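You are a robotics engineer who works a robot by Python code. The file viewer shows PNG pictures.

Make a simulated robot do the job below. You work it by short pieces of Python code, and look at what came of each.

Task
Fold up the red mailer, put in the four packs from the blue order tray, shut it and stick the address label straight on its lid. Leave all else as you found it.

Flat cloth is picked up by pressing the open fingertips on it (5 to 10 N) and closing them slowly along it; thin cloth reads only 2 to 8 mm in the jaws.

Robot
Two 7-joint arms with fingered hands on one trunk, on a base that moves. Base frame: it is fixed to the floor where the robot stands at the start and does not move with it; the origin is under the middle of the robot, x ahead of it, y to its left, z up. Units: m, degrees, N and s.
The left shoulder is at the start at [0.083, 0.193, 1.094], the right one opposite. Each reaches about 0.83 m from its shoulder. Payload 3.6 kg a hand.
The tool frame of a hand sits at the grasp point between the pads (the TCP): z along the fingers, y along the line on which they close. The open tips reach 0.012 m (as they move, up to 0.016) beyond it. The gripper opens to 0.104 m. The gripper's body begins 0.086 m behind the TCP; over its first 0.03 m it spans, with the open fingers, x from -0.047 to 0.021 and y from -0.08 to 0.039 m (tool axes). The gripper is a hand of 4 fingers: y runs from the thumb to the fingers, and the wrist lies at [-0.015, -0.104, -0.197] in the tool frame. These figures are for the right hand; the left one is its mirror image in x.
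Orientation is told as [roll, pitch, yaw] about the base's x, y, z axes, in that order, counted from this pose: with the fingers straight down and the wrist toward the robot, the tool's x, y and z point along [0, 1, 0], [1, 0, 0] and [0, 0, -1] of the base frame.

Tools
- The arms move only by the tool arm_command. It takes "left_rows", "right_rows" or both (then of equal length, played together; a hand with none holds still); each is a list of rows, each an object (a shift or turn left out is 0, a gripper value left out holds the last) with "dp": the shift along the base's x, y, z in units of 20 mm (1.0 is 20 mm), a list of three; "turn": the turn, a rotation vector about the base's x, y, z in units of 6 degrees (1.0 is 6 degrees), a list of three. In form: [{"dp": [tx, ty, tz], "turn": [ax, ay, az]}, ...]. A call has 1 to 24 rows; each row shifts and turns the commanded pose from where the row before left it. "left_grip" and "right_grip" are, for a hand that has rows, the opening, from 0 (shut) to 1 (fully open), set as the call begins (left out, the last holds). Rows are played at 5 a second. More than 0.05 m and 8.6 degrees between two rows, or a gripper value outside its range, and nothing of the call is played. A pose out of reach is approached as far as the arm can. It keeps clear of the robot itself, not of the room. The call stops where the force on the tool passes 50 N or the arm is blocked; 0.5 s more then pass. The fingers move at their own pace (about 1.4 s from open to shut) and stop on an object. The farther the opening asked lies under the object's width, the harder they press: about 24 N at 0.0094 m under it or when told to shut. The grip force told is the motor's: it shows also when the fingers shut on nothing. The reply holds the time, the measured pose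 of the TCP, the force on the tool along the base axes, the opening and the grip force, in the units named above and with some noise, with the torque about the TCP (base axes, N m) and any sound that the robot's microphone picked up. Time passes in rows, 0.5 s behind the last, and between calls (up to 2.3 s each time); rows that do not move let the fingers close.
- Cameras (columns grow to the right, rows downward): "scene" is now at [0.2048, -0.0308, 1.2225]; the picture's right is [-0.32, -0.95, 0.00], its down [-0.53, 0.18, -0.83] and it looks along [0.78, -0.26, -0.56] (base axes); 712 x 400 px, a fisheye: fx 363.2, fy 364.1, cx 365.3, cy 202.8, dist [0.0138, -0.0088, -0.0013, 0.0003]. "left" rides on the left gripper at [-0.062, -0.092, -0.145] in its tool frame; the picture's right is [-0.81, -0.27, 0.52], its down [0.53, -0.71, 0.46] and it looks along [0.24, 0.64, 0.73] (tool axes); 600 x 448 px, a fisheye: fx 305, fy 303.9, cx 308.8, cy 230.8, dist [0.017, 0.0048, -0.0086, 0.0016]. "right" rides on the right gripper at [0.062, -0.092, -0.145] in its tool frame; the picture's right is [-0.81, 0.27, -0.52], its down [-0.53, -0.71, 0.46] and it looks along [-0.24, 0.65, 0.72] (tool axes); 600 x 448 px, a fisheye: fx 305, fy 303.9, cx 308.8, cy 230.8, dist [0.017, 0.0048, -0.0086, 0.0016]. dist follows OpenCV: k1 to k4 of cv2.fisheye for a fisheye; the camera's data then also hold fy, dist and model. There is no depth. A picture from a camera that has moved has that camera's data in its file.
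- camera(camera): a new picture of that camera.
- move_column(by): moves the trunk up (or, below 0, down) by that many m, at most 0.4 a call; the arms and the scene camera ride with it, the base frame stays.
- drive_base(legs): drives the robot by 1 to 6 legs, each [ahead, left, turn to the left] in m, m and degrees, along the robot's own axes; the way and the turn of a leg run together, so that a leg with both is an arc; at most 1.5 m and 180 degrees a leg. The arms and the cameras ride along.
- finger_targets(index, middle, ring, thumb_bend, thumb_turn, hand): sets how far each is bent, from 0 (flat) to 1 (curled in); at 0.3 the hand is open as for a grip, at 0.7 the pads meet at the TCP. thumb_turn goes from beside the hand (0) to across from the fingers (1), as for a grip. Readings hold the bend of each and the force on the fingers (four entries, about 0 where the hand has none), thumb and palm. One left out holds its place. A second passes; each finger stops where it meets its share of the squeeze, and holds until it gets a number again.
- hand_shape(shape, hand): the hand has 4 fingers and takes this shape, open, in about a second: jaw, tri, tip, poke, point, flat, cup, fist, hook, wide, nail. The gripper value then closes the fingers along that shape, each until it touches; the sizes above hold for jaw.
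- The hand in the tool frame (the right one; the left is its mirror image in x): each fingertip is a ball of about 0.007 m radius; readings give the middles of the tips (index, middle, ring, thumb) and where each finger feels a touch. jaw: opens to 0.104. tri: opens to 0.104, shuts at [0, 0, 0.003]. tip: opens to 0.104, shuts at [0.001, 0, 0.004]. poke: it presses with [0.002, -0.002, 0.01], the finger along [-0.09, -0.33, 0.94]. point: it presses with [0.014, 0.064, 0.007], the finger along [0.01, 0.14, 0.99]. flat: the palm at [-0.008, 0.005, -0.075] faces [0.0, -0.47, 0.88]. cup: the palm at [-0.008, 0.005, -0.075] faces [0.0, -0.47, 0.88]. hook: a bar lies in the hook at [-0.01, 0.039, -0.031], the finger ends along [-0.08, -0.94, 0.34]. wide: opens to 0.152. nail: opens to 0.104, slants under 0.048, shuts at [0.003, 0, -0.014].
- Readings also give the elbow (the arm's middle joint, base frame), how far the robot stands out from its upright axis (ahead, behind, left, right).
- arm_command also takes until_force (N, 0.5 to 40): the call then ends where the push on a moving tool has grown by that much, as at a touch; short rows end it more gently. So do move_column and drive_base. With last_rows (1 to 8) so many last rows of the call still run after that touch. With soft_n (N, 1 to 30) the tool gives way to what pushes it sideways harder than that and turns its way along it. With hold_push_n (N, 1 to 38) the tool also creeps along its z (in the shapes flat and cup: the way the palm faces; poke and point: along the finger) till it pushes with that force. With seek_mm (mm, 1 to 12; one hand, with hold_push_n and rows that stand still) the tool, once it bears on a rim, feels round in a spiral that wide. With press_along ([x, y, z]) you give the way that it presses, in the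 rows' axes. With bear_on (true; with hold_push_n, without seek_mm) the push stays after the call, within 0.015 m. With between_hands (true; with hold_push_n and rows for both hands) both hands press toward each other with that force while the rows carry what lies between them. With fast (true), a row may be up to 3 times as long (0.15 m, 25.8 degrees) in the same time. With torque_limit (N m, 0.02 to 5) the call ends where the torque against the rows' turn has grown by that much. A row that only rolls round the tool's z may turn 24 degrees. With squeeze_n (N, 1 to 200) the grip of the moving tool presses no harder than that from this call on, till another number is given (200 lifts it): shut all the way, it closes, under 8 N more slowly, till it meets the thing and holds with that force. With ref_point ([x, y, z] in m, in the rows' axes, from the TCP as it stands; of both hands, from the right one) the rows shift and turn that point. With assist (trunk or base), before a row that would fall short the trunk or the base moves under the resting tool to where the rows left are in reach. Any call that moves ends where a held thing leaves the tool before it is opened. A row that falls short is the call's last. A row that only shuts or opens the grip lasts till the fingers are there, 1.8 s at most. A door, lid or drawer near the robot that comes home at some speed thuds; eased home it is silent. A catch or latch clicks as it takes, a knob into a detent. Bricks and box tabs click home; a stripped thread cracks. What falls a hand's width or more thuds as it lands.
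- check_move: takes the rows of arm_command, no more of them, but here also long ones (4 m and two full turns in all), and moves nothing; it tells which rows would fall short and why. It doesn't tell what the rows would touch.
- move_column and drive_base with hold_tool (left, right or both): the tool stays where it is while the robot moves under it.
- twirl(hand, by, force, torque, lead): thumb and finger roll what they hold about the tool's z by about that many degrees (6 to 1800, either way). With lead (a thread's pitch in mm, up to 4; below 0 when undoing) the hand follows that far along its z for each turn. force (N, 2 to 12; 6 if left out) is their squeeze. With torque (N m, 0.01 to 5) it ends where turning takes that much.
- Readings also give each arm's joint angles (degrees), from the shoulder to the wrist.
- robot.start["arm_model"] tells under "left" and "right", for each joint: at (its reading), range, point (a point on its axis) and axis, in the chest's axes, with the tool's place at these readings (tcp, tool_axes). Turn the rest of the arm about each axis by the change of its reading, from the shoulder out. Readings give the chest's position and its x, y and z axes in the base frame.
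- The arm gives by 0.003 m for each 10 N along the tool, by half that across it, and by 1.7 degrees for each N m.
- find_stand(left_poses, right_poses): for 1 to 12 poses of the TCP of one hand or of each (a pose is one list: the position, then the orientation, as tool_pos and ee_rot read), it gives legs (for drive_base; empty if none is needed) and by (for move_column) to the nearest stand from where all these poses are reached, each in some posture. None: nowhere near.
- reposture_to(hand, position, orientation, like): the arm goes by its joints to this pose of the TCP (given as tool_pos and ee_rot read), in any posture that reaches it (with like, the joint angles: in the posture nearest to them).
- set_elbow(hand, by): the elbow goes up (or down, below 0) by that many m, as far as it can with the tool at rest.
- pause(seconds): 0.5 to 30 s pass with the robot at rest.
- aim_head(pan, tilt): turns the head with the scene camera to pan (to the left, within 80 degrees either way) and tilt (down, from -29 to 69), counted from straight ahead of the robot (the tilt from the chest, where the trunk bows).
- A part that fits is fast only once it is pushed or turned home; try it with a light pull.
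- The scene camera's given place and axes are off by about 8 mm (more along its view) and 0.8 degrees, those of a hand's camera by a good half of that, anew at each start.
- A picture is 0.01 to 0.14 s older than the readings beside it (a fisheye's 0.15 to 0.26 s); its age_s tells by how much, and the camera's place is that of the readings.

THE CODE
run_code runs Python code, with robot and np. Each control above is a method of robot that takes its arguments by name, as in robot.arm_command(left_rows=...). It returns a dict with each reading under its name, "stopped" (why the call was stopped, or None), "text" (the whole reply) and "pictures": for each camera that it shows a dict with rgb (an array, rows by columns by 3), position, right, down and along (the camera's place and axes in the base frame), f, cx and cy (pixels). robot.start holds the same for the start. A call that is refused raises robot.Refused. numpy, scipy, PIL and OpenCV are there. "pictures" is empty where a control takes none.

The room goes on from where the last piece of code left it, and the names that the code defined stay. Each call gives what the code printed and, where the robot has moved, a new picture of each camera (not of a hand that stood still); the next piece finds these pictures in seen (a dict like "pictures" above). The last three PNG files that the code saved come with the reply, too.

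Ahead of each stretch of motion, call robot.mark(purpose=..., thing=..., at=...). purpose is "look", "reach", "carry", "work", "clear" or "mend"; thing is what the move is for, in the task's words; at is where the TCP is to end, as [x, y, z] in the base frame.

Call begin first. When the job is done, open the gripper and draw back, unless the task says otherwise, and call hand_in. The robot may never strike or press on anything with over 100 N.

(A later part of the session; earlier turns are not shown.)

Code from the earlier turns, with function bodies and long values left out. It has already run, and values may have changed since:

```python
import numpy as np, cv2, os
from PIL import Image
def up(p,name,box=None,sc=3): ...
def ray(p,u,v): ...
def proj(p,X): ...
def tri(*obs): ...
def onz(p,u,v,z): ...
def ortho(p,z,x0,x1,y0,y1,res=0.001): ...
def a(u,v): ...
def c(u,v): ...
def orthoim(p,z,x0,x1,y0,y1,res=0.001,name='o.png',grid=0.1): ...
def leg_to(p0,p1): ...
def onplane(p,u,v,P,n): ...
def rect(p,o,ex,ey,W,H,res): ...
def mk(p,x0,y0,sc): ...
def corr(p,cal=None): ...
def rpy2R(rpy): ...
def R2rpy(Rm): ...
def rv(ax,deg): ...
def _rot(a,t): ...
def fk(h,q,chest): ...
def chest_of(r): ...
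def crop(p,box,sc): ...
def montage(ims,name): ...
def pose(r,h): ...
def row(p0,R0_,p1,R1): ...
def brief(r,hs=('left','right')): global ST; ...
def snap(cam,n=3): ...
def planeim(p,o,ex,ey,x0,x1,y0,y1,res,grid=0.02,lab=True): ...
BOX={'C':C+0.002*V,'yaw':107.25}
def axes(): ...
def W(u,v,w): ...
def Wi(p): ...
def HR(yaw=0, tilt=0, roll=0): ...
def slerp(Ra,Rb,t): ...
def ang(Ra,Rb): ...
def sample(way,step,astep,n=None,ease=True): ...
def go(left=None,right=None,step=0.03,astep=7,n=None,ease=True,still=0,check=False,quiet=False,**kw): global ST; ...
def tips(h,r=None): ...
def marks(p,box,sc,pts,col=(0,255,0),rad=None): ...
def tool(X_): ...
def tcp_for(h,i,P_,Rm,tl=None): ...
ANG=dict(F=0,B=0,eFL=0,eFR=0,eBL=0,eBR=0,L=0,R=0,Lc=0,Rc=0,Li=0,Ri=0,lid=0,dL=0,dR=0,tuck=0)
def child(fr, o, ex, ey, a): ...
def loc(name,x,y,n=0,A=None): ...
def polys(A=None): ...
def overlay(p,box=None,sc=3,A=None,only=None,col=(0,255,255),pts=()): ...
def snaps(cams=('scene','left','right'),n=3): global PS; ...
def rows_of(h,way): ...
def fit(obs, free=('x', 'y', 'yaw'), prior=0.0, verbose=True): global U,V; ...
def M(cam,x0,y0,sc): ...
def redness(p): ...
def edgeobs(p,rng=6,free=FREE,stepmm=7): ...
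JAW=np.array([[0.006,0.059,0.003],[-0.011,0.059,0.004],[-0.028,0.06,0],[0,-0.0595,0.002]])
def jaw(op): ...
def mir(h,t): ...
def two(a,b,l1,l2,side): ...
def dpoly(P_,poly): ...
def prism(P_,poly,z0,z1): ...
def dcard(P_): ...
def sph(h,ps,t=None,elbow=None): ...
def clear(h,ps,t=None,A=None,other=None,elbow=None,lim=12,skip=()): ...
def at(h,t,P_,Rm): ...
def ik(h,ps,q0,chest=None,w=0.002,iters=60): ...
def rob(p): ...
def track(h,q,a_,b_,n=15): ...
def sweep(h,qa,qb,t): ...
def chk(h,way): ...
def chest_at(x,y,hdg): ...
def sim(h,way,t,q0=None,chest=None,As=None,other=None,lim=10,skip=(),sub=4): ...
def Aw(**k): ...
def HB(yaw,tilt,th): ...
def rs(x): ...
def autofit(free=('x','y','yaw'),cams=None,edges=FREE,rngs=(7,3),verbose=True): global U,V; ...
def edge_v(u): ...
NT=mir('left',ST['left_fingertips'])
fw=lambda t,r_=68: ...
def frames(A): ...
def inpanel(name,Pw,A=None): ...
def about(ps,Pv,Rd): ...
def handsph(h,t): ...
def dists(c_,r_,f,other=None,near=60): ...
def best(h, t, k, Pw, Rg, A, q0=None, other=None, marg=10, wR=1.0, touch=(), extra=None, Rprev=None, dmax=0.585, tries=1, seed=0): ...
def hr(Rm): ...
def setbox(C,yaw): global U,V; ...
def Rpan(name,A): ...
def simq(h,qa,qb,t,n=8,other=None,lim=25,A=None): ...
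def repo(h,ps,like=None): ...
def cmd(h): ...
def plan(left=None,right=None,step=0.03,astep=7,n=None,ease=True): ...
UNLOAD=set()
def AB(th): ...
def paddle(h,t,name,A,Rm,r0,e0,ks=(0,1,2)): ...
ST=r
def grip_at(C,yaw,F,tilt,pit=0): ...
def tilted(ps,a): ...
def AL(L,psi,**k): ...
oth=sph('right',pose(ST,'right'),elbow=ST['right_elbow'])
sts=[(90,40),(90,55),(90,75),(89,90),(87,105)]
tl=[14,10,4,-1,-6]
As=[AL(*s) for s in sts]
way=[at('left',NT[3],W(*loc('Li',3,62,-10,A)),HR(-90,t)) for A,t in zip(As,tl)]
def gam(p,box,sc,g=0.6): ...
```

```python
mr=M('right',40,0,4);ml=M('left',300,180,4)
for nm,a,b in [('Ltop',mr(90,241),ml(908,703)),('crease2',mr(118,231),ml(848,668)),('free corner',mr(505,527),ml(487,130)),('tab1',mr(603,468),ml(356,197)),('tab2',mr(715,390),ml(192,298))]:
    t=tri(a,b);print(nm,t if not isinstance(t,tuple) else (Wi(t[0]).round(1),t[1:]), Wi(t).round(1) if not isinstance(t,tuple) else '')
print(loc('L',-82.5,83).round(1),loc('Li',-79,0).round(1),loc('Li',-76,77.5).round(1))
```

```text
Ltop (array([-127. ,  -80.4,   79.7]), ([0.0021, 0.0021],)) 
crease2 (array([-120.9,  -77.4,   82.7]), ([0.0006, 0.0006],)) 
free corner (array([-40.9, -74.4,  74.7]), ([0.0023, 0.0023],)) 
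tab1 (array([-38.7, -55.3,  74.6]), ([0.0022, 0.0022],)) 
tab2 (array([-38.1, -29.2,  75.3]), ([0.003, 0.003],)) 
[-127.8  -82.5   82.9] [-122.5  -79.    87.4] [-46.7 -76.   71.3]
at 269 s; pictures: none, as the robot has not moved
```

```python
ANG.update(L=90,Lc=60,Li=36)
IPt=NT[3]+np.array([0,-.022,-.005])
way=[at('left',IPt,W(-75,2,72),HR(-90,-4)),at('left',IPt,W(-71,2,54),HR(-90,0))]
As=[Aw(Lc=75,Li=40),Aw(Lc=88,Li=44)]
sim('left',way,NT,As=As,other=oth,lim=16)
print(chk('left',way))
robot.mark(purpose='work',thing='red mailer, left inner wall',at=[float(x) for x in way[-1][0]])
r=go(left=way,step=0.012,astep=4,until_force=8)
print(Wi(tips('left')).round(), ST['right_force'],ST['right_torque'])
ANG.update(As[-1])
snaps()
only=['L','Lc','Li','F','eFL','eBL']
overlay(PS['scene'],(180,130,480,360),3,only=only).save('a.png')
montage([overlay(PS['left'],None,1,only=only),overlay(PS['right'],(0,0,300,224),2,only=only)],'b.png')
```

```text
0 [ 140   14 -112   64  -39   62  120] err 0 d 0.541 [ 0.64 -0.14  1.17] {'wrist-lid': 12, 'wrist-tuck': 11, 'th-Li': -5, 't3-Li': -1, 'wrist-dL': 13}
1 [ 137   16 -111   65  -38   59  118] err 0 d 0.538 [ 0.64 -0.14  1.15] {'wrist-lid': 13, 'wrist-tuck': 15, 'th-Li': -2, 't3-Li': 10, 'wrist-dL': 10}
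every row is in reach
t 271.0 stopped None
left [0.8982, 0.0897, 0.9167] [-0.5, 0.3, 0.9] F [-0.1, 0.5, 1.2] T [0.01, 0.1, 0.02] w 0.1028 0.7 fingers ff [0.1, 0.0, 0.0, 0.1, 2.2, 0.0]
   q [136.8, 15.8, -110.7, 64.4, -38.2, 60.0, 118.5] elbow [0.6369, -0.1316, 1.151]
  >> left_touch: [-, -, -, [0.0002, -0.0479, -0.0126]]
  >> right_touch: [[0.0062, 0.0004, 0.0048], [-0.0095, -0.0013, 0.0038], [-0.0272, -0.0037, 0.0005], [0.0, -0.0034, 0.0034]]
  >> left joints allow a turn about the tool's z of: [30.0, -40.0]
  >> stops so far: 1
[[ 68.  -9.  59.]
 [ 78.  14.  54.]
 [ 70.  35.  57.]
 [-49.   2.  50.]] [0.4, 0.2, 10.0] [0.02, 0.02, -0.09]
at 271 s; pictures: scene, left, a.png, b.png
```

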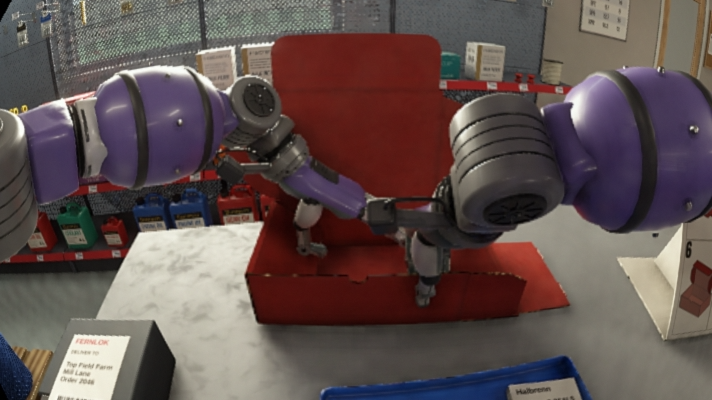

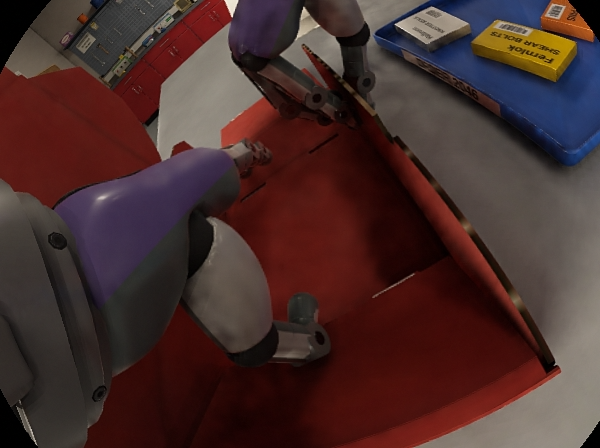

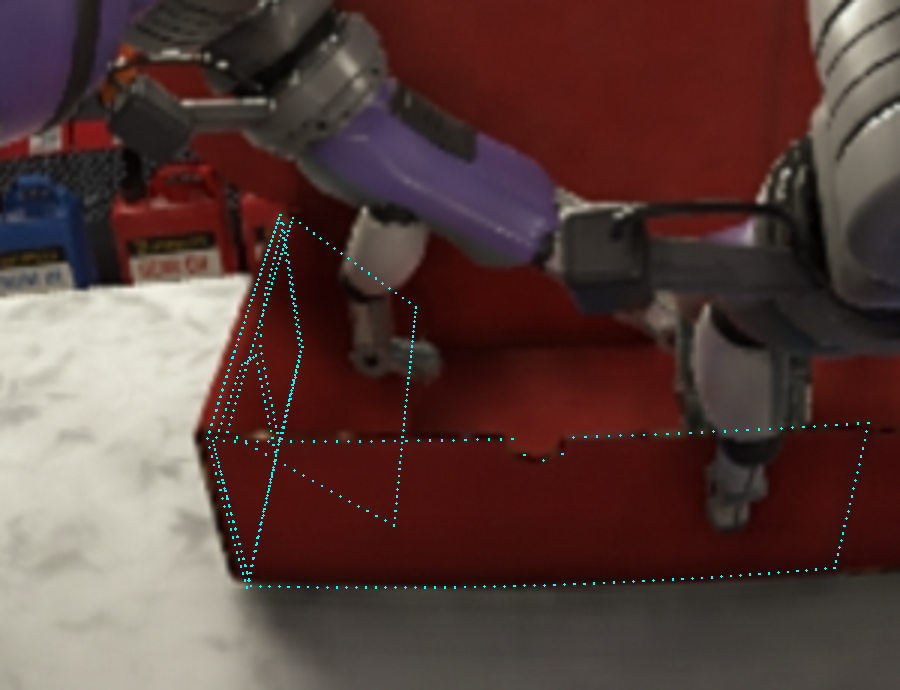

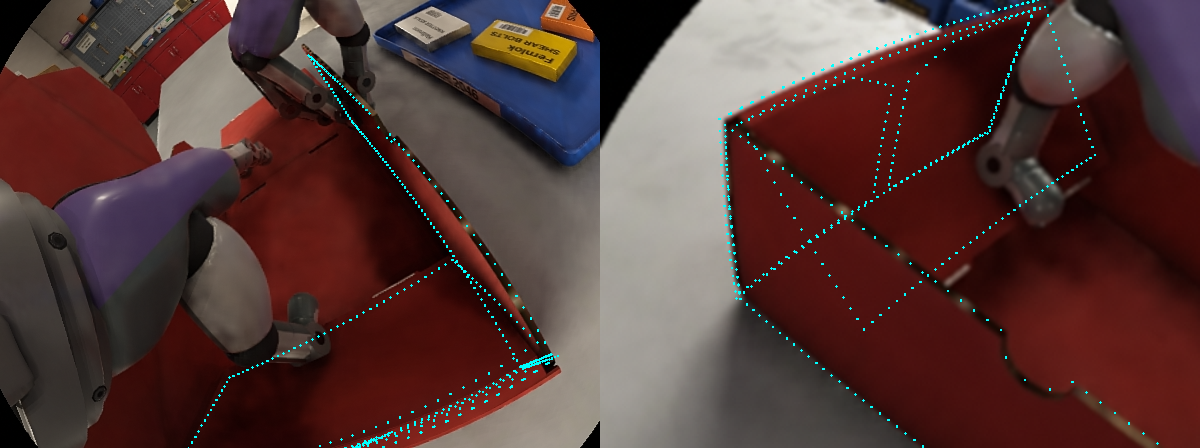

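```python
robot.mark(purpose='work',thing='red mailer, left inner wall',at=ST['left_tool_pos'])
r=robot.hand_shape(shape='jaw',hand='left');brief(r)
print(Wi(tips('left')).round(), ST['left_fingertips'])
ANG.update(Lc=92,Li=66)
snaps()
overlay(PS['scene'],(180,130,480,360),3,only=only).save('a.png')
montage([overlay(PS['left'],None,1,only=only),overlay(PS['right'],(0,0,300,224),2,only=only)],'b.png')
```

```text
t 271.9 stopped None
left [0.8987, 0.0903, 0.9164] [-0.5, 0.2, 0.9] F [1.8, -0.1, 0.7] T [0.01, -0.04, 0.02] w 0.0967 0.0 jaw ff [0.1, 0.1, 0.0, 0.1, 2.3, 0.0]
   q [136.6, 15.8, -110.7, 64.4, -38.2, 59.9, 118.4] elbow [0.6346, -0.1336, 1.1523]
right [0.9965, 0.0063, 0.9306] [0.2, 2.9, 94.8] F [0.9, -0.7, 9.8] T [0.01, -0.03, -0.03] w 0.0 24.5 jaw ff [19.7, 2.0, 2.0, 0.1, 24.3, 0.0]
   q [-31.1, 132.8, 70.0, 127.4, 68.7, -73.8, 85.5] elbow [1.296, -0.1552, 1.1777]
  >> left_touch: [-, -, -, [-0.0036, -0.0617, 0.0096]]
  >> right_touch: [[0.0057, 0.0003, 0.0052], [-0.0095, -0.0009, 0.0033], [-0.0265, -0.0037, 0.0004], [-0.0008, -0.0034, 0.0031]]
  >> stops so far: 1
[[ 33.  -1.  32.]
 [ 36.  15.  30.]
 [ 37.  32.  34.]
 [-82.   4.  32.]] [[-0.0049, 0.0606, 0.0021], [0.011, 0.0637, 0.0037], [0.0285, 0.0643, -0.0005], [-0.0002, -0.0546, 0.0024]]
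at 272 s; pictures: scene, a.png, b.png
```

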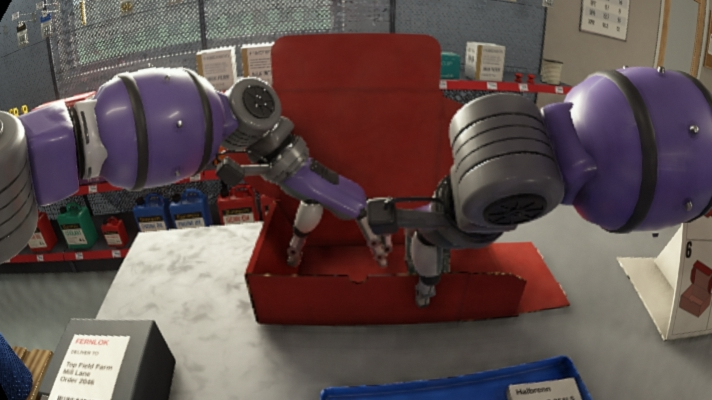

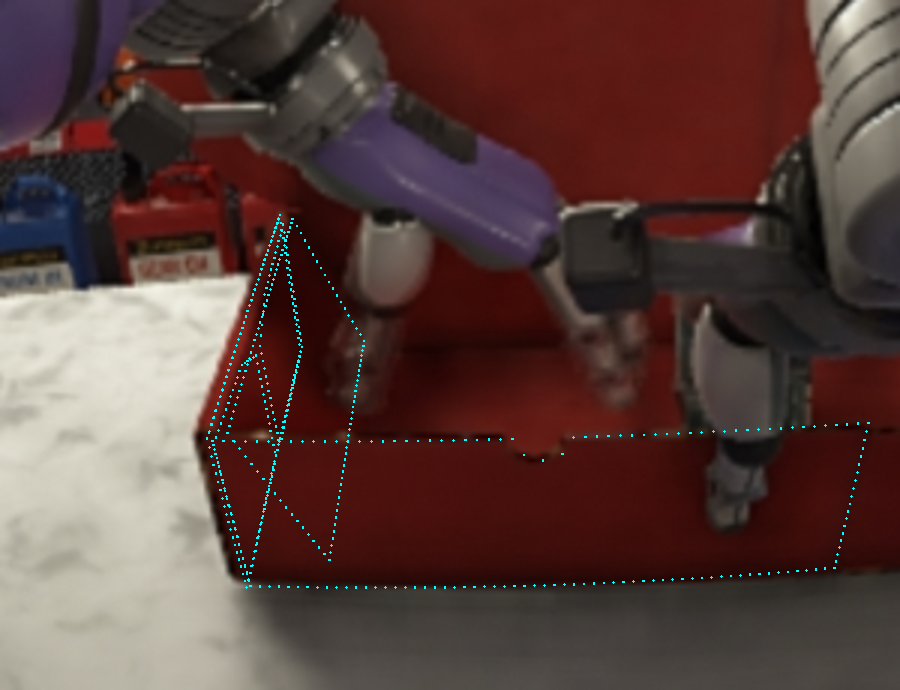

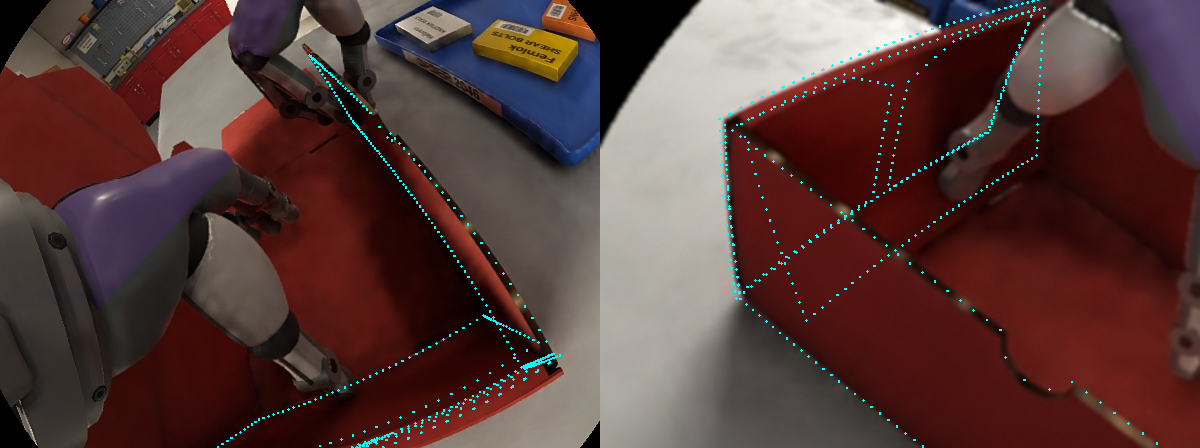

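```python
way=[at('left',JAW[3],W(-98,2,25),HR(-90,0)),at('left',JAW[3],W(-110,2,22),HR(-90,0))]
print(chk('left',way))
robot.mark(purpose='work',thing='red mailer, left inner wall tabs',at=[float(x) for x in way[-1][0]])
r=go(left=way,step=0.005,astep=4,until_force=6)
print(Wi(tips('left')).round(), ST['right_force'],ST['right_torque'])
ANG.update(Lc=90,Li=88)
snaps()
overlay(PS['scene'],(180,130,480,360),3,only=only).save('a.png')
montage([overlay(PS['left'],None,1,only=only),overlay(PS['right'],(0,0,300,224),2,only=only)],'b.png')
```

```text
every row is in reach
t 274.3 stopped stopped in row 7 (left hand): the force on the tool changed by as much as was asked; the commanded pose now lies on the row's line, as far along as the tool got
left [0.8832, 0.0875, 0.9084] [0.0, -0.3, 1.1] F [4.9, -1.0, -0.1] T [0.03, -0.07, 0.05] w 0.0925 0.0 jaw ff [0.0, 0.0, 0.0, 0.0, 4.5, 0.1]
   q [136.2, 18.6, -110.8, 67.1, -38.9, 58.7, 117.5] elbow [0.6237, -0.1391, 1.1475]
  >> left_touch: [-, -, -, [-0.0071, -0.0599, 0.0086]]
  >> right_touch: [[0.0063, -0.0001, 0.0047], [-0.0093, -0.002, 0.004], [-0.0272, -0.002, 0.0], [0.0003, -0.0029, 0.0028]]
  >> left joints allow a turn about the tool's z of: [40.0, -40.0]
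  >> stops so far: 1
  >> stopped in row 7 (left hand): the force on the tool changed by as much as was asked; the commanded pose now lies on the row's line, as far along as the tool got
[[ 16.  -4.  23.]
 [ 17.  13.  22.]
 [ 17.  28.  27.]
 [-97.  -2.  24.]] [-1.8, -0.8, 9.4] [0.0, 0.0, -0.02]
at 275 s; pictures: scene, left, a.png, b.png
```

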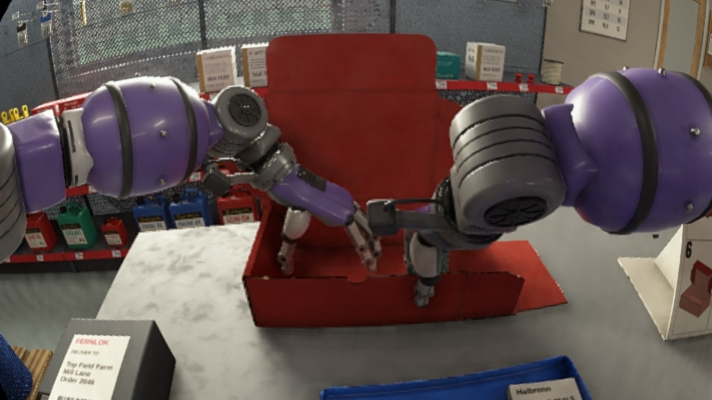

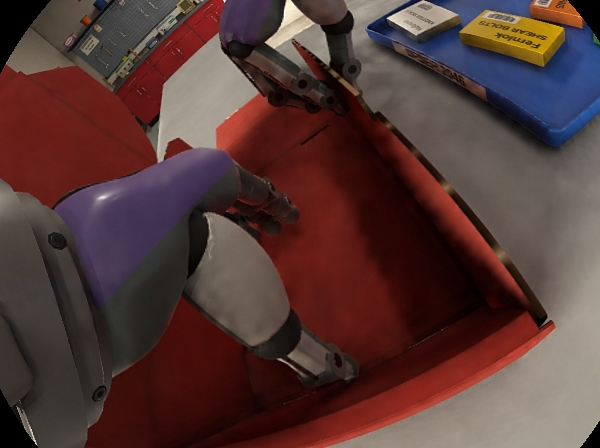

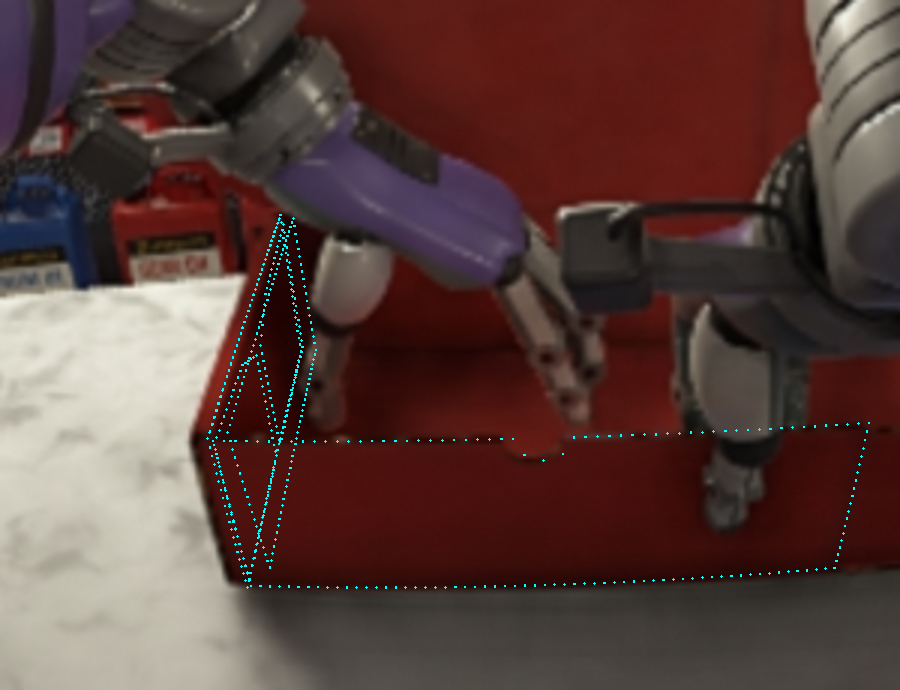

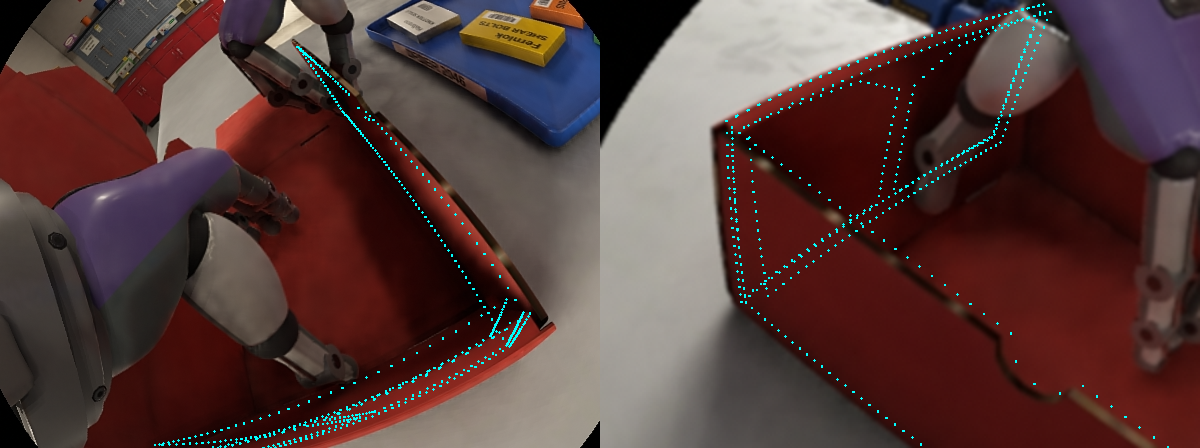

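```python
snaps(n=5)
gam(PS['right'],(90,40,450,320),3,.5).save('b.png')
gam(PS['left'],(240,250,580,448),4,.5).save('c.png')
gam(PS['scene'],(220,180,420,340),5,.55).save('a.png')
```

```text
at 279 s; pictures: b.png, c.png, a.png
```

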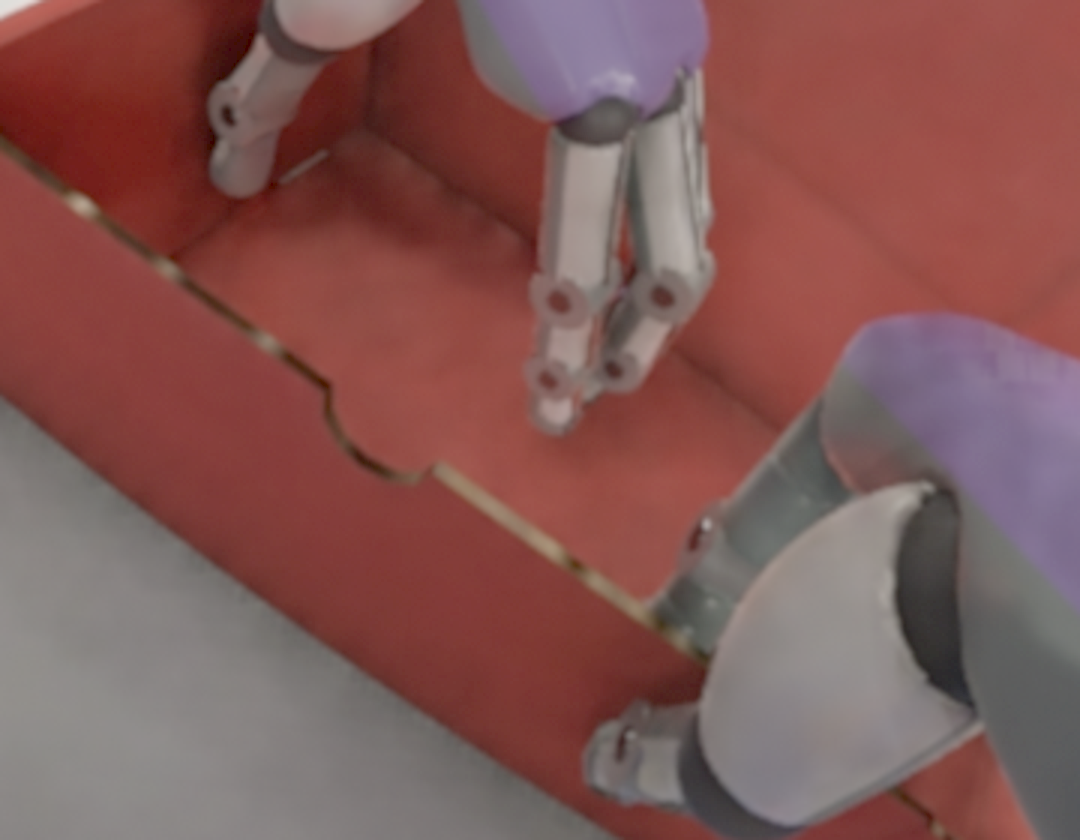

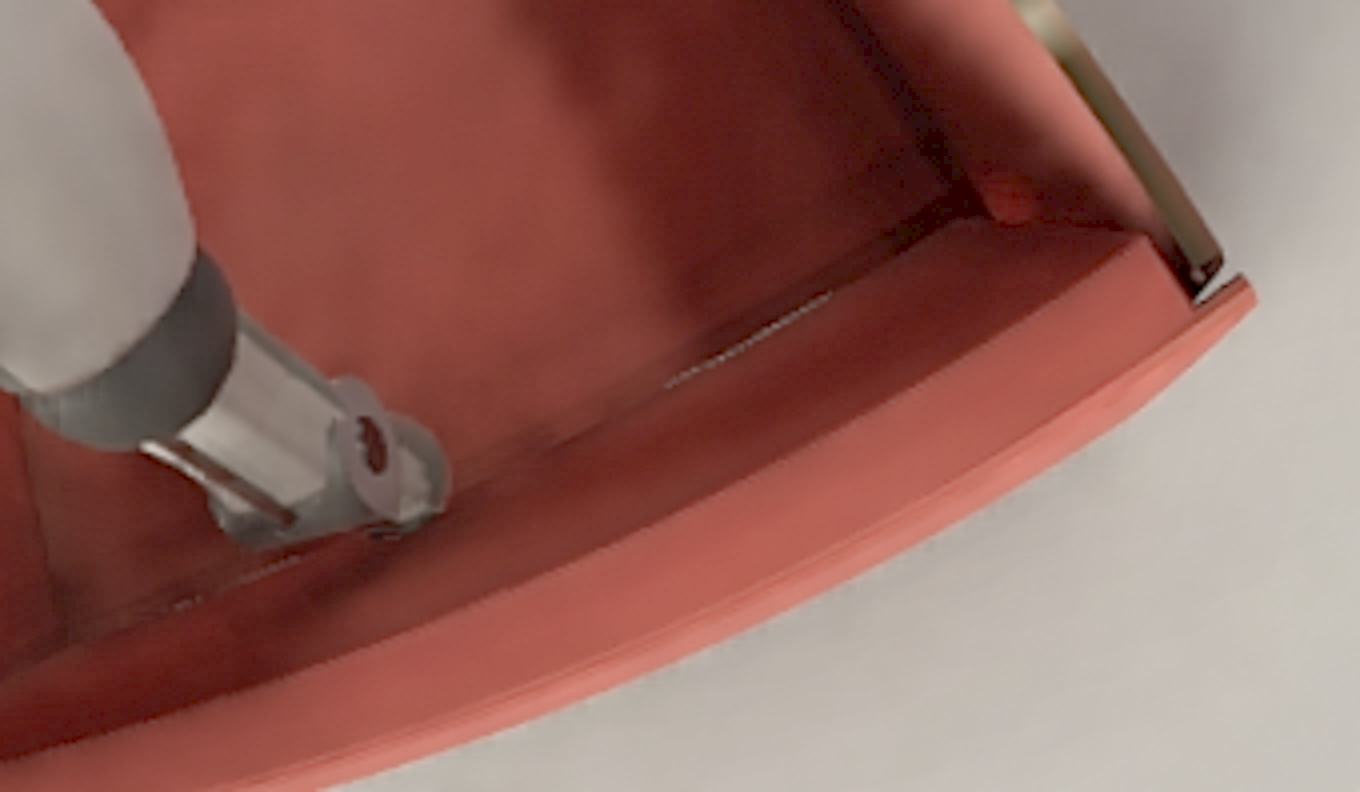

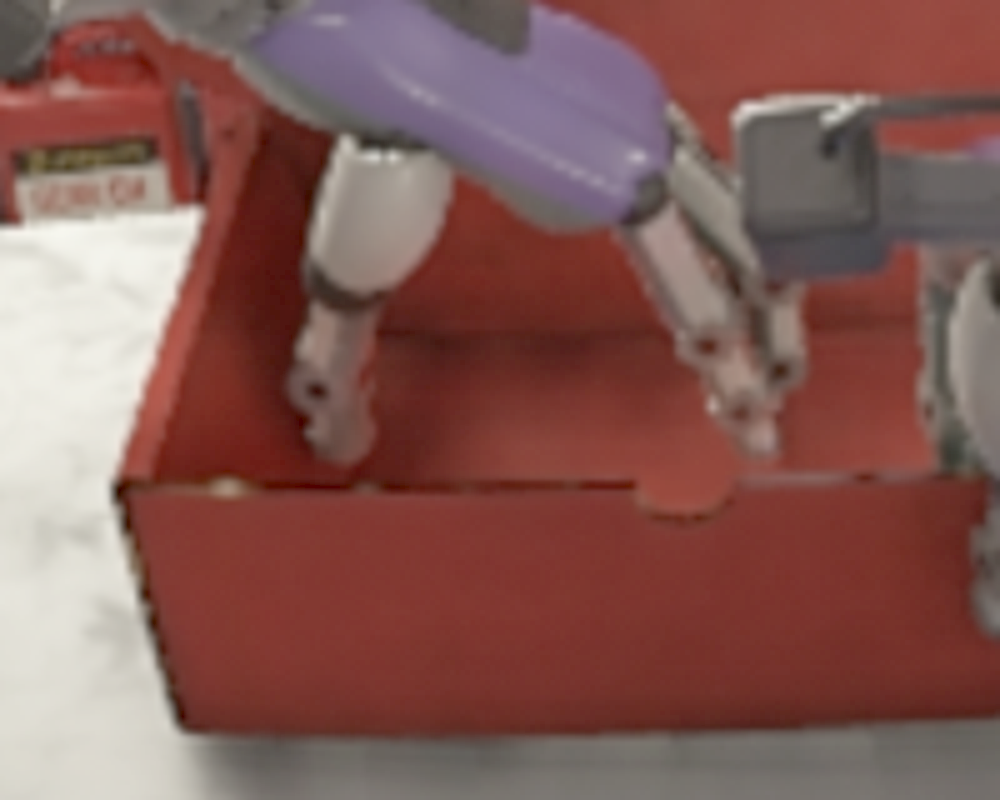

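```python
p0,R0_=pose(ST,'left');tp=Wi(p0+R0_@mir('left',JAW[3]));print(tp.round(1))
way=[at('left',JAW[3],W(tp[0]-6,tp[1]+6,23),HR(-90,0,2)),at('left',JAW[3],W(tp[0]-22,tp[1]+13,21),HR(-90,0,5))]
print(chk('left',way))
UNLOAD.add('left')
robot.mark(purpose='work',thing='red mailer, left inner wall tabs',at=[float(x) for x in way[-1][0]])
r=go(left=way,step=0.004,astep=4,until_force=7)
print(Wi(tips('left')).round(), ST['right_force'],ST['right_torque'])
snaps(n=2)
gam(PS['right'],(60,20,450,320),2,.5).save('b.png')
gam(PS['left'],(240,220,600,448),3,.5).save('c.png')
```

```text
[-102.7    1.2   23.9]
every row is in reach
t 283.0 stopped stopped in row 7 (left hand): the force on the tool changed by as much as was asked; the commanded pose now lies on the row's line, as far along as the tool got
left [0.8745, 0.0939, 0.9086] [4.0, 0.0, 1.0] F [3.7, -2.8, 1.2] T [-0.01, 0.03, 0.13] w 0.0892 0.1 jaw ff [0.0, 0.0, 0.0, 0.0, 4.5, 0.1]
   q [136.9, 20.5, -111.2, 69.9, -41.2, 55.3, 116.6] elbow [0.6127, -0.1454, 1.1496]
  >> left_touch: [-, -, -, [-0.0057, -0.0571, 0.0037]]
  >> right_touch: [[0.007, -0.0002, 0.0054], [-0.011, -0.0012, 0.003], [-0.0261, -0.0024, 0.0009], [0.0003, -0.0023, 0.0015]]
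  >> left joints allow a turn about the tool's z of: [40.0, -40.0]
  >> stops so far: 1
  >> stopped in row 7 (left hand): the force on the tool changed by as much as was asked; the commanded pose now lies on the row's line, as far along as the tool got
[[   7.    2.   23.]
 [   9.   19.   23.]
 [   8.   35.   29.]
 [-100.    6.   25.]] [-4.7, -0.6, 10.8] [-0.01, 0.0, -0.03]
at 284 s; pictures: scene, left, b.png, c.png
```

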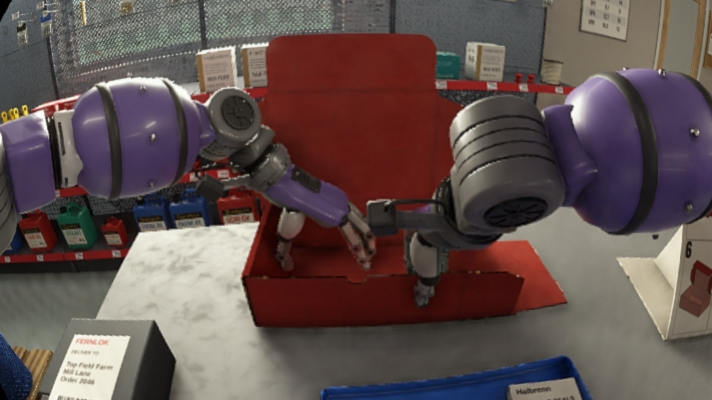

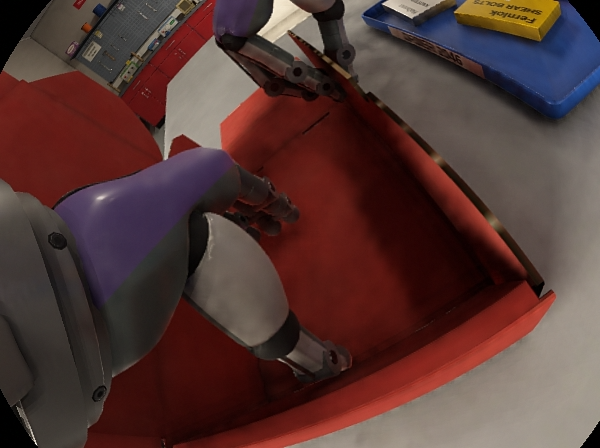

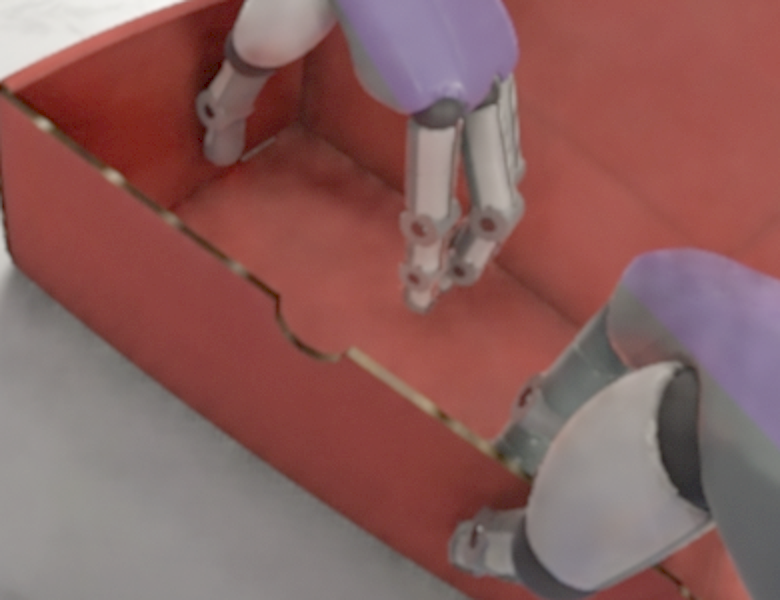

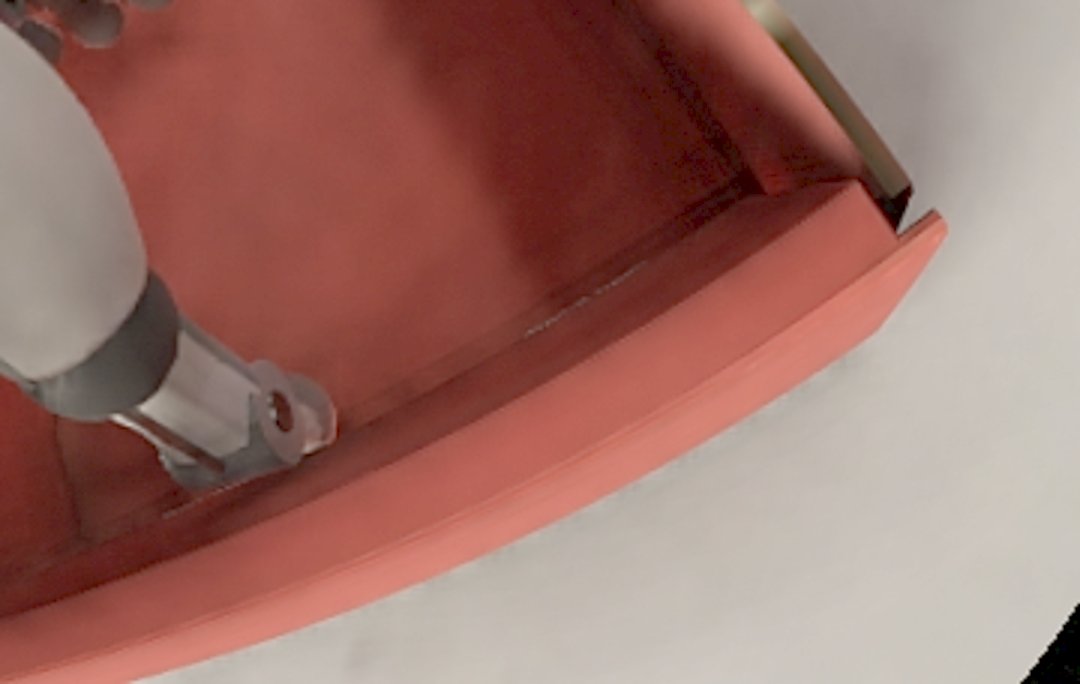

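```python
way=[at('left',JAW[3],W(-94,3,27),HR(-90,0,4)),at('left',JAW[3],W(-90,-2,45),HR(-90,0,3))]
UNLOAD.add('left')
robot.mark(purpose='reach',thing='red mailer, left wall',at=[float(x) for x in way[-1][0]])
r=go(left=way,step=0.015,astep=4)
print(Wi(tips('left')).round(), ST['left_fingertips'][3], ST['right_force'],ST['right_torque'])
snaps(('left','right'),n=1)
gam(PS['right'],(60,20,450,320),2,.5).save('b.png')
gam(PS['left'],(240,220,600,448),3,.5).save('c.png')
```

```text
t 284.9 stopped None
left [0.8956, 0.0826, 0.9278] [3.6, 0.2, 1.0] F [0.9, -0.4, 0.7] T [0.03, 0.02, 0.0] w 0.091 0.0 jaw ff [0.0, 0.0, 0.1, 0.0, 0.7, 0.0]
   q [139.5, 19.3, -111.1, 72.5, -41.1, 54.8, 120.8] elbow [0.6219, -0.1436, 1.1638]
  >> left_touch: [-, -, -, [-0.0036, -0.0595, 0.009]]
  >> right_touch: [[0.0072, 0.0004, 0.0037], [-0.0111, -0.0012, 0.0041], [-0.0258, -0.001, 0.0014], [-0.0004, -0.0043, 0.0033]]
  >> left joints allow a turn about the tool's z of: [50.0, -40.0]
  >> stops so far: 1
[[ 28.  -9.  42.]
 [ 30.   8.  42.]
 [ 29.  23.  47.]
 [-84.  -4.  44.]] [0.0001, -0.0534, 0.0018] [-2.6, -1.0, 9.9] [0.0, 0.01, -0.03]
at 285 s; pictures: scene, left, b.png, c.png
```

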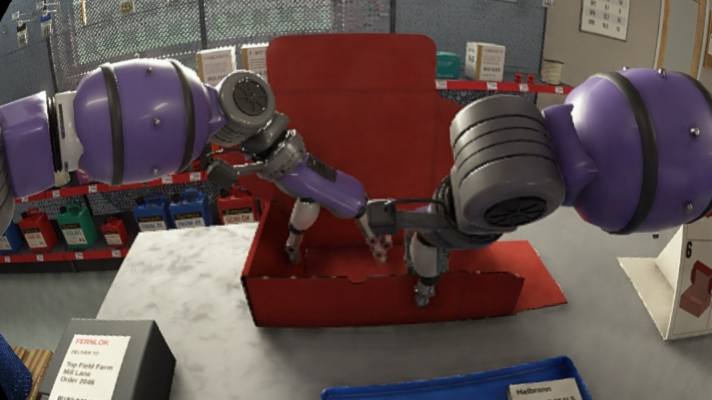

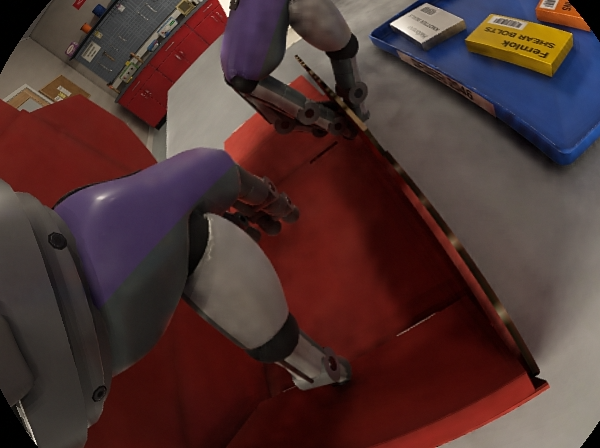

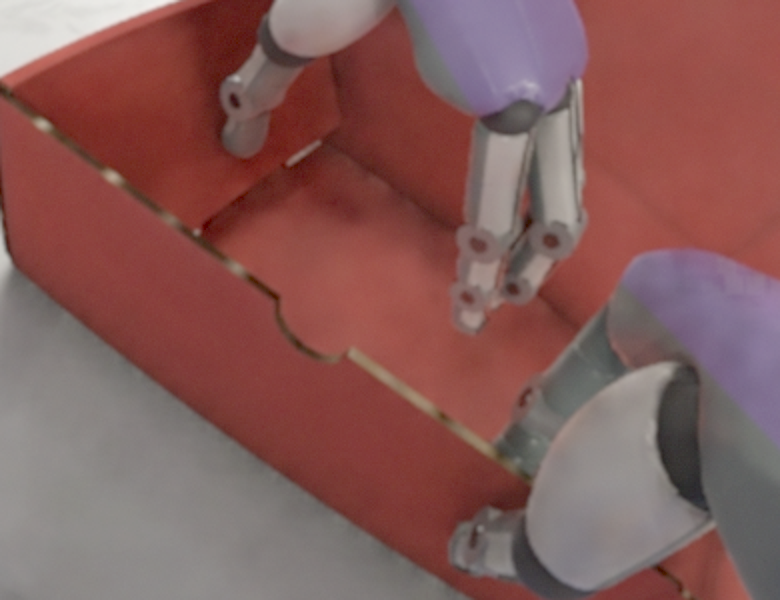

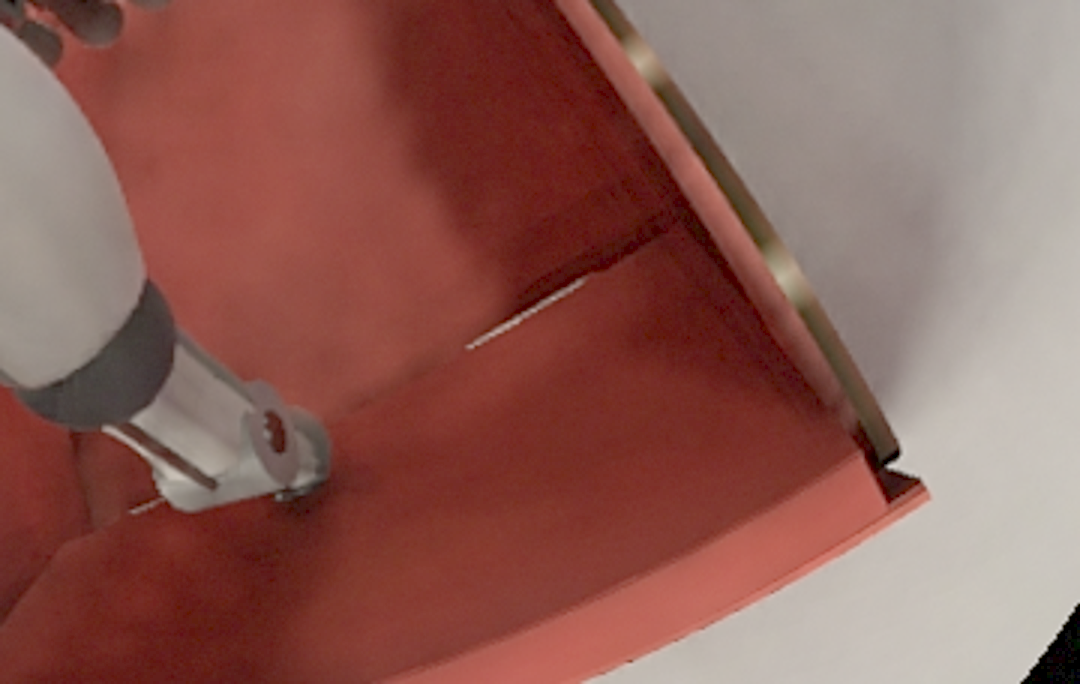

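```python
mr=M('right',60,20,2);ml=M('left',240,220,3);mL=M('left',0,0,1)
ANG.update(L=87,Lc=88,Li=60)
C_old=BOX['C'].copy();y_old=BOX['yaw']
fit([(mr(2,88),'F',-122,81),(mr(277,297),'F',-11,81),(mr(348,350),'F',11,81),(ml(897,458),'F',-122,81),(mr(12,262),'F',-122,-2),(mL(297,57),'eFR',(79,0),(75,54))][:5],free=('x','y','yaw'))
fit([(ml(925,492),'L',-82.5,83),(ml(865,450),'Li',-79,0),(mr(200,232),'Li',(-76,77.5),(76,77.5)),(mr(340,128),'Li',76,77.5),(ml(680,222),'Li',-76,77.5)],free=('L','Lc','Li'),prior=.02)
montage([overlay(PS['left'],None,1,only=only),overlay(PS['right'],(0,0,300,224),2,only=only)],'b.png')
```

```text
{'C': array([0.924 , 0.0856, 0.8822]), 'yaw': np.float64(91.03307043114434)} {} res [ -2.2   1.   -2.5  -1.6  -2.1  -2.1 -11.2  -2.2   1.5   2.6]
{'C': array([0.924 , 0.0856, 0.8822]), 'yaw': np.float64(91.03307043114434)} {'L': np.float64(87.3), 'Lc': np.float64(121.0), 'Li': np.float64(22.1)} res [-9.4 -0.3 -8.6  2.9  4.9  0.  -3.1 -3.9  0.6]
at 285 s; pictures: b.png
```

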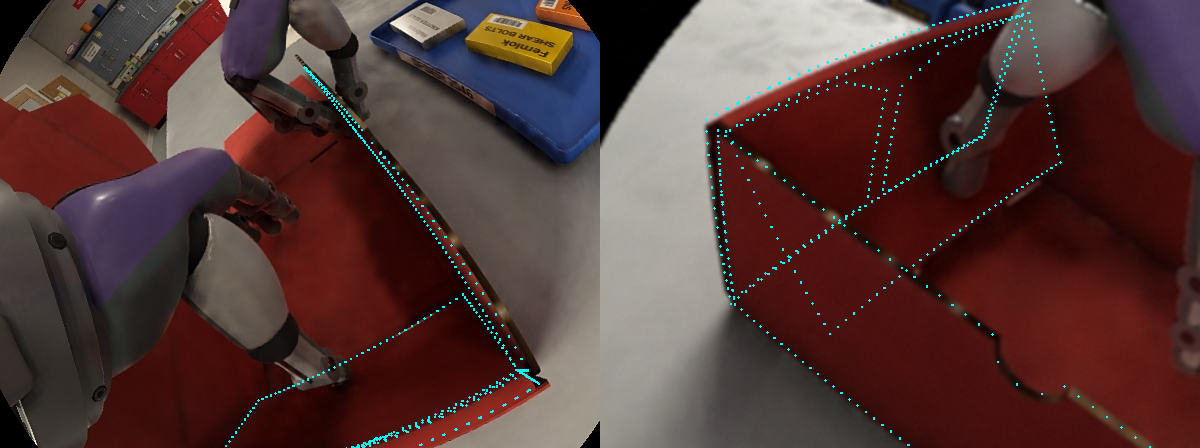

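```python
ANG.update(L=86,Lc=85,Li=35)
Rm=HR(-90,0,3)
way=[at('left',JAW[3],W(-84,-3,72),Rm),at('left',JAW[3],W(-100,-3,100),Rm),at('left',JAW[3],W(-140,-3,108),Rm),at('left',JAW[3],W(-194,-3,100),Rm)]
sim('left',way,JAW,other=oth,lim=16)
print(chk('left',way))
robot.mark(purpose='reach',thing='red mailer, left wall',at=[float(x) for x in way[-1][0]])
r=go(left=way,step=0.025,astep=4)
print(Wi(tips('left')).round(), ST['left_fingertips'][3], ST['right_force'],ST['right_torque'])
snaps(('left','right'),n=1)
montage([overlay(PS['left'],None,1,only=only),overlay(PS['right'],(0,0,300,224),2,only=only)],'b.png')
```

```text
0 [ 142   18 -110   71  -40   58  122] err 0 d 0.524 [ 0.62 -0.15  1.18] {'th-Li': 7, 't3-Li': -4}
1 [ 144   20 -109   70  -39   62  121] err 0 d 0.526 [ 0.62 -0.15  1.19] {'t3-Li': 14}
2 [ 145   25 -109   71  -38   65  119] err 0 d 0.524 [ 0.59 -0.17  1.19] {}
3 [ 144   31 -109   71  -39   68  114] err 0 d 0.523 [ 0.56 -0.18  1.18] {}
every row is in reach
t 289.6 stopped None
left [0.7907, 0.0817, 0.9849] [2.8, -0.4, 1.0] F [-0.2, 0.3, 0.6] T [0.01, -0.02, 0.01] w 0.1015 0.0 jaw ff [0.0, 0.1, 0.0, 0.0, 0.0, 0.0]
   q [143.4, 31.1, -108.1, 70.6, -39.1, 68.5, 114.1] elbow [0.5614, -0.175, 1.1774]
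  >> right_touch: [[0.0065, 0.0006, 0.0038], [-0.0108, -0.0018, 0.0044], [-0.0252, -0.0019, 0.0016], [-0.0001, -0.0042, 0.0036]]
  >> left joints allow a turn about the tool's z of: [50.0, -40.0]
  >> stops so far: 1
[[ -74.   -7.  100.]
 [ -73.   10.   99.]
 [ -73.   25.  105.]
 [-194.   -2.  100.]] [-0.0002, -0.0607, 0.002] [-3.2, 0.8, 9.4] [0.02, 0.0, -0.03]
at 290 s; pictures: scene, left, b.png
```

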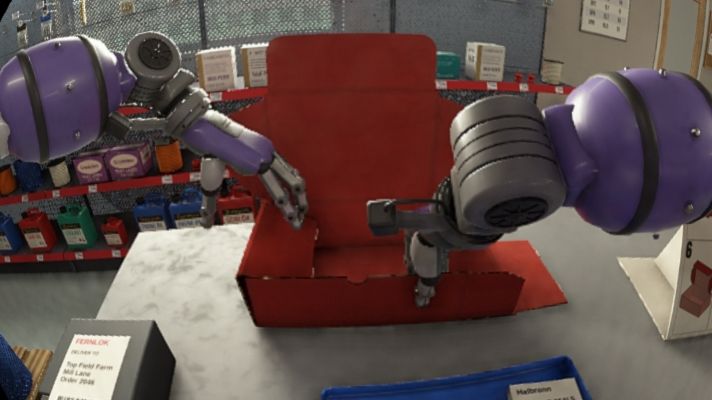

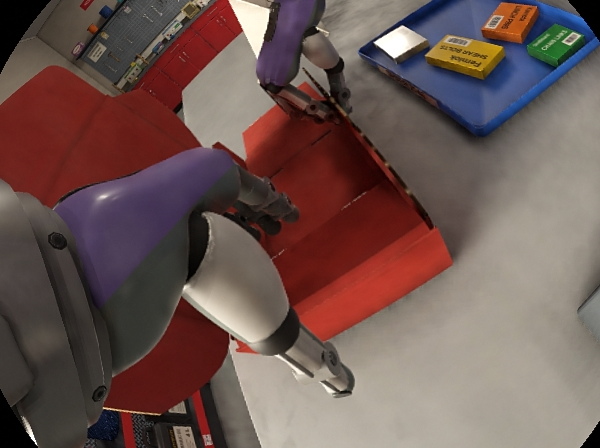

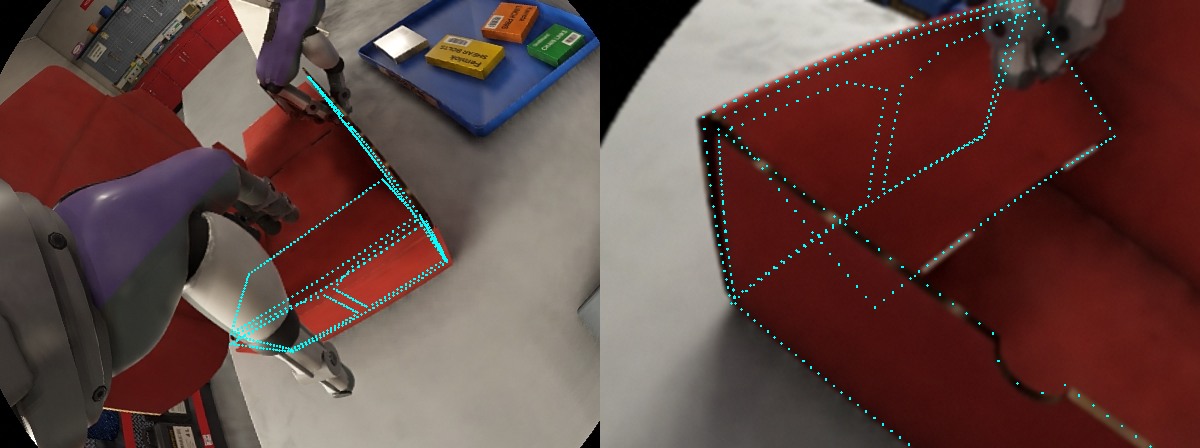

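```python
Rm=HR(-90,0,1)
way=[(W(-123,-2,78),Rm),(W(-121.5,-2,55),Rm),(W(-121.5,-2,36),Rm)]
print(chk('left',way))
robot.mark(purpose='work',thing='red mailer, left inner wall tabs',at=[float(x) for x in W(-121.5,-2,28)])
r=go(left=way,step=0.014,astep=4,left_grip=0.6,squeeze_n=200)
print(Wi(tips('left')).round(), ST['right_force'],ST['right_torque'])
if not r['stopped'] and np.linalg.norm(r['left_force'])<10:
    r=go(left=[(W(-121.5,-2,28),Rm)],n=5,still=3,left_grip=0.0)
    print(Wi(tips('left')).round(), ST['right_force'],ST['right_torque'])
ANG.update(L=90,Lc=90,Li=90)
snaps(('left','right'),n=2)
gam(PS['right'],(40,0,400,260),3,.5).save('b.png')
gam(PS['left'],(220,130,560,420),3,.5).save('c.png')
```

```text
every row is in reach
t 291.3 stopped None
left [0.8036, 0.0817, 0.9168] [0.8, 0.1, 0.9] F [0.5, -0.5, 1.0] T [-0.01, -0.04, 0.0] w 0.0622 0.1 jaw ff [0.0, 0.6, 0.0, 0.1, 0.1, 0.1]
   q [136.8, 29.5, -109.5, 71.4, -41.1, 63.2, 113.0] elbow [0.5701, -0.1633, 1.1453]
  >> left_touch: [-, [0.0107, 0.0334, 0.0072], -, -]
  >> right_touch: [[0.006, 0.0001, 0.0043], [-0.0111, -0.0003, 0.0037], [-0.0263, -0.0018, 0.0012], [0.0002, -0.004, 0.0037]]
  >> left joints allow a turn about the tool's z of: [50.0, -40.0]
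  >> stops so far: 1
[[ -80.   -9.   31.]
 [ -81.    9.   30.]
 [ -82.   25.   34.]
 [-159.   -2.   31.]] [-4.2, 0.4, 10.1] [0.02, 0.01, -0.05]
t 293.4 stopped None
left [0.8026, 0.0807, 0.9109] [1.4, 0.0, 0.8] F [0.0, -0.1, -0.4] T [0.03, -0.02, -0.02] w 0.0467 0.2 jaw ff [0.0, 0.0, 0.7, 0.0, 0.0, 0.1]
   q [135.9, 29.7, -110.3, 71.8, -41.0, 61.7, 111.9] elbow [0.566, -0.1655, 1.1477]
  >> left_touch: [-, -, [0.0271, 0.0288, 0.0032], -]
  >> right_touch: [[0.0061, -0.0002, 0.0038], [-0.0115, -0.0011, 0.0038], [-0.0261, -0.0025, 0.0008], [0.0003, -0.0037, 0.0029]]
  >> left joints allow a turn about the tool's z of: [50.0, -40.0]
  >> stops so far: 1
[[ -83.   -9.   24.]
 [ -83.    8.   25.]
 [ -87.   25.   30.]
 [-142.   -3.   26.]] [-3.6, 1.6, 10.1] [0.0, -0.01, -0.07]
at 294 s; pictures: scene, left, b.png, c.png
```

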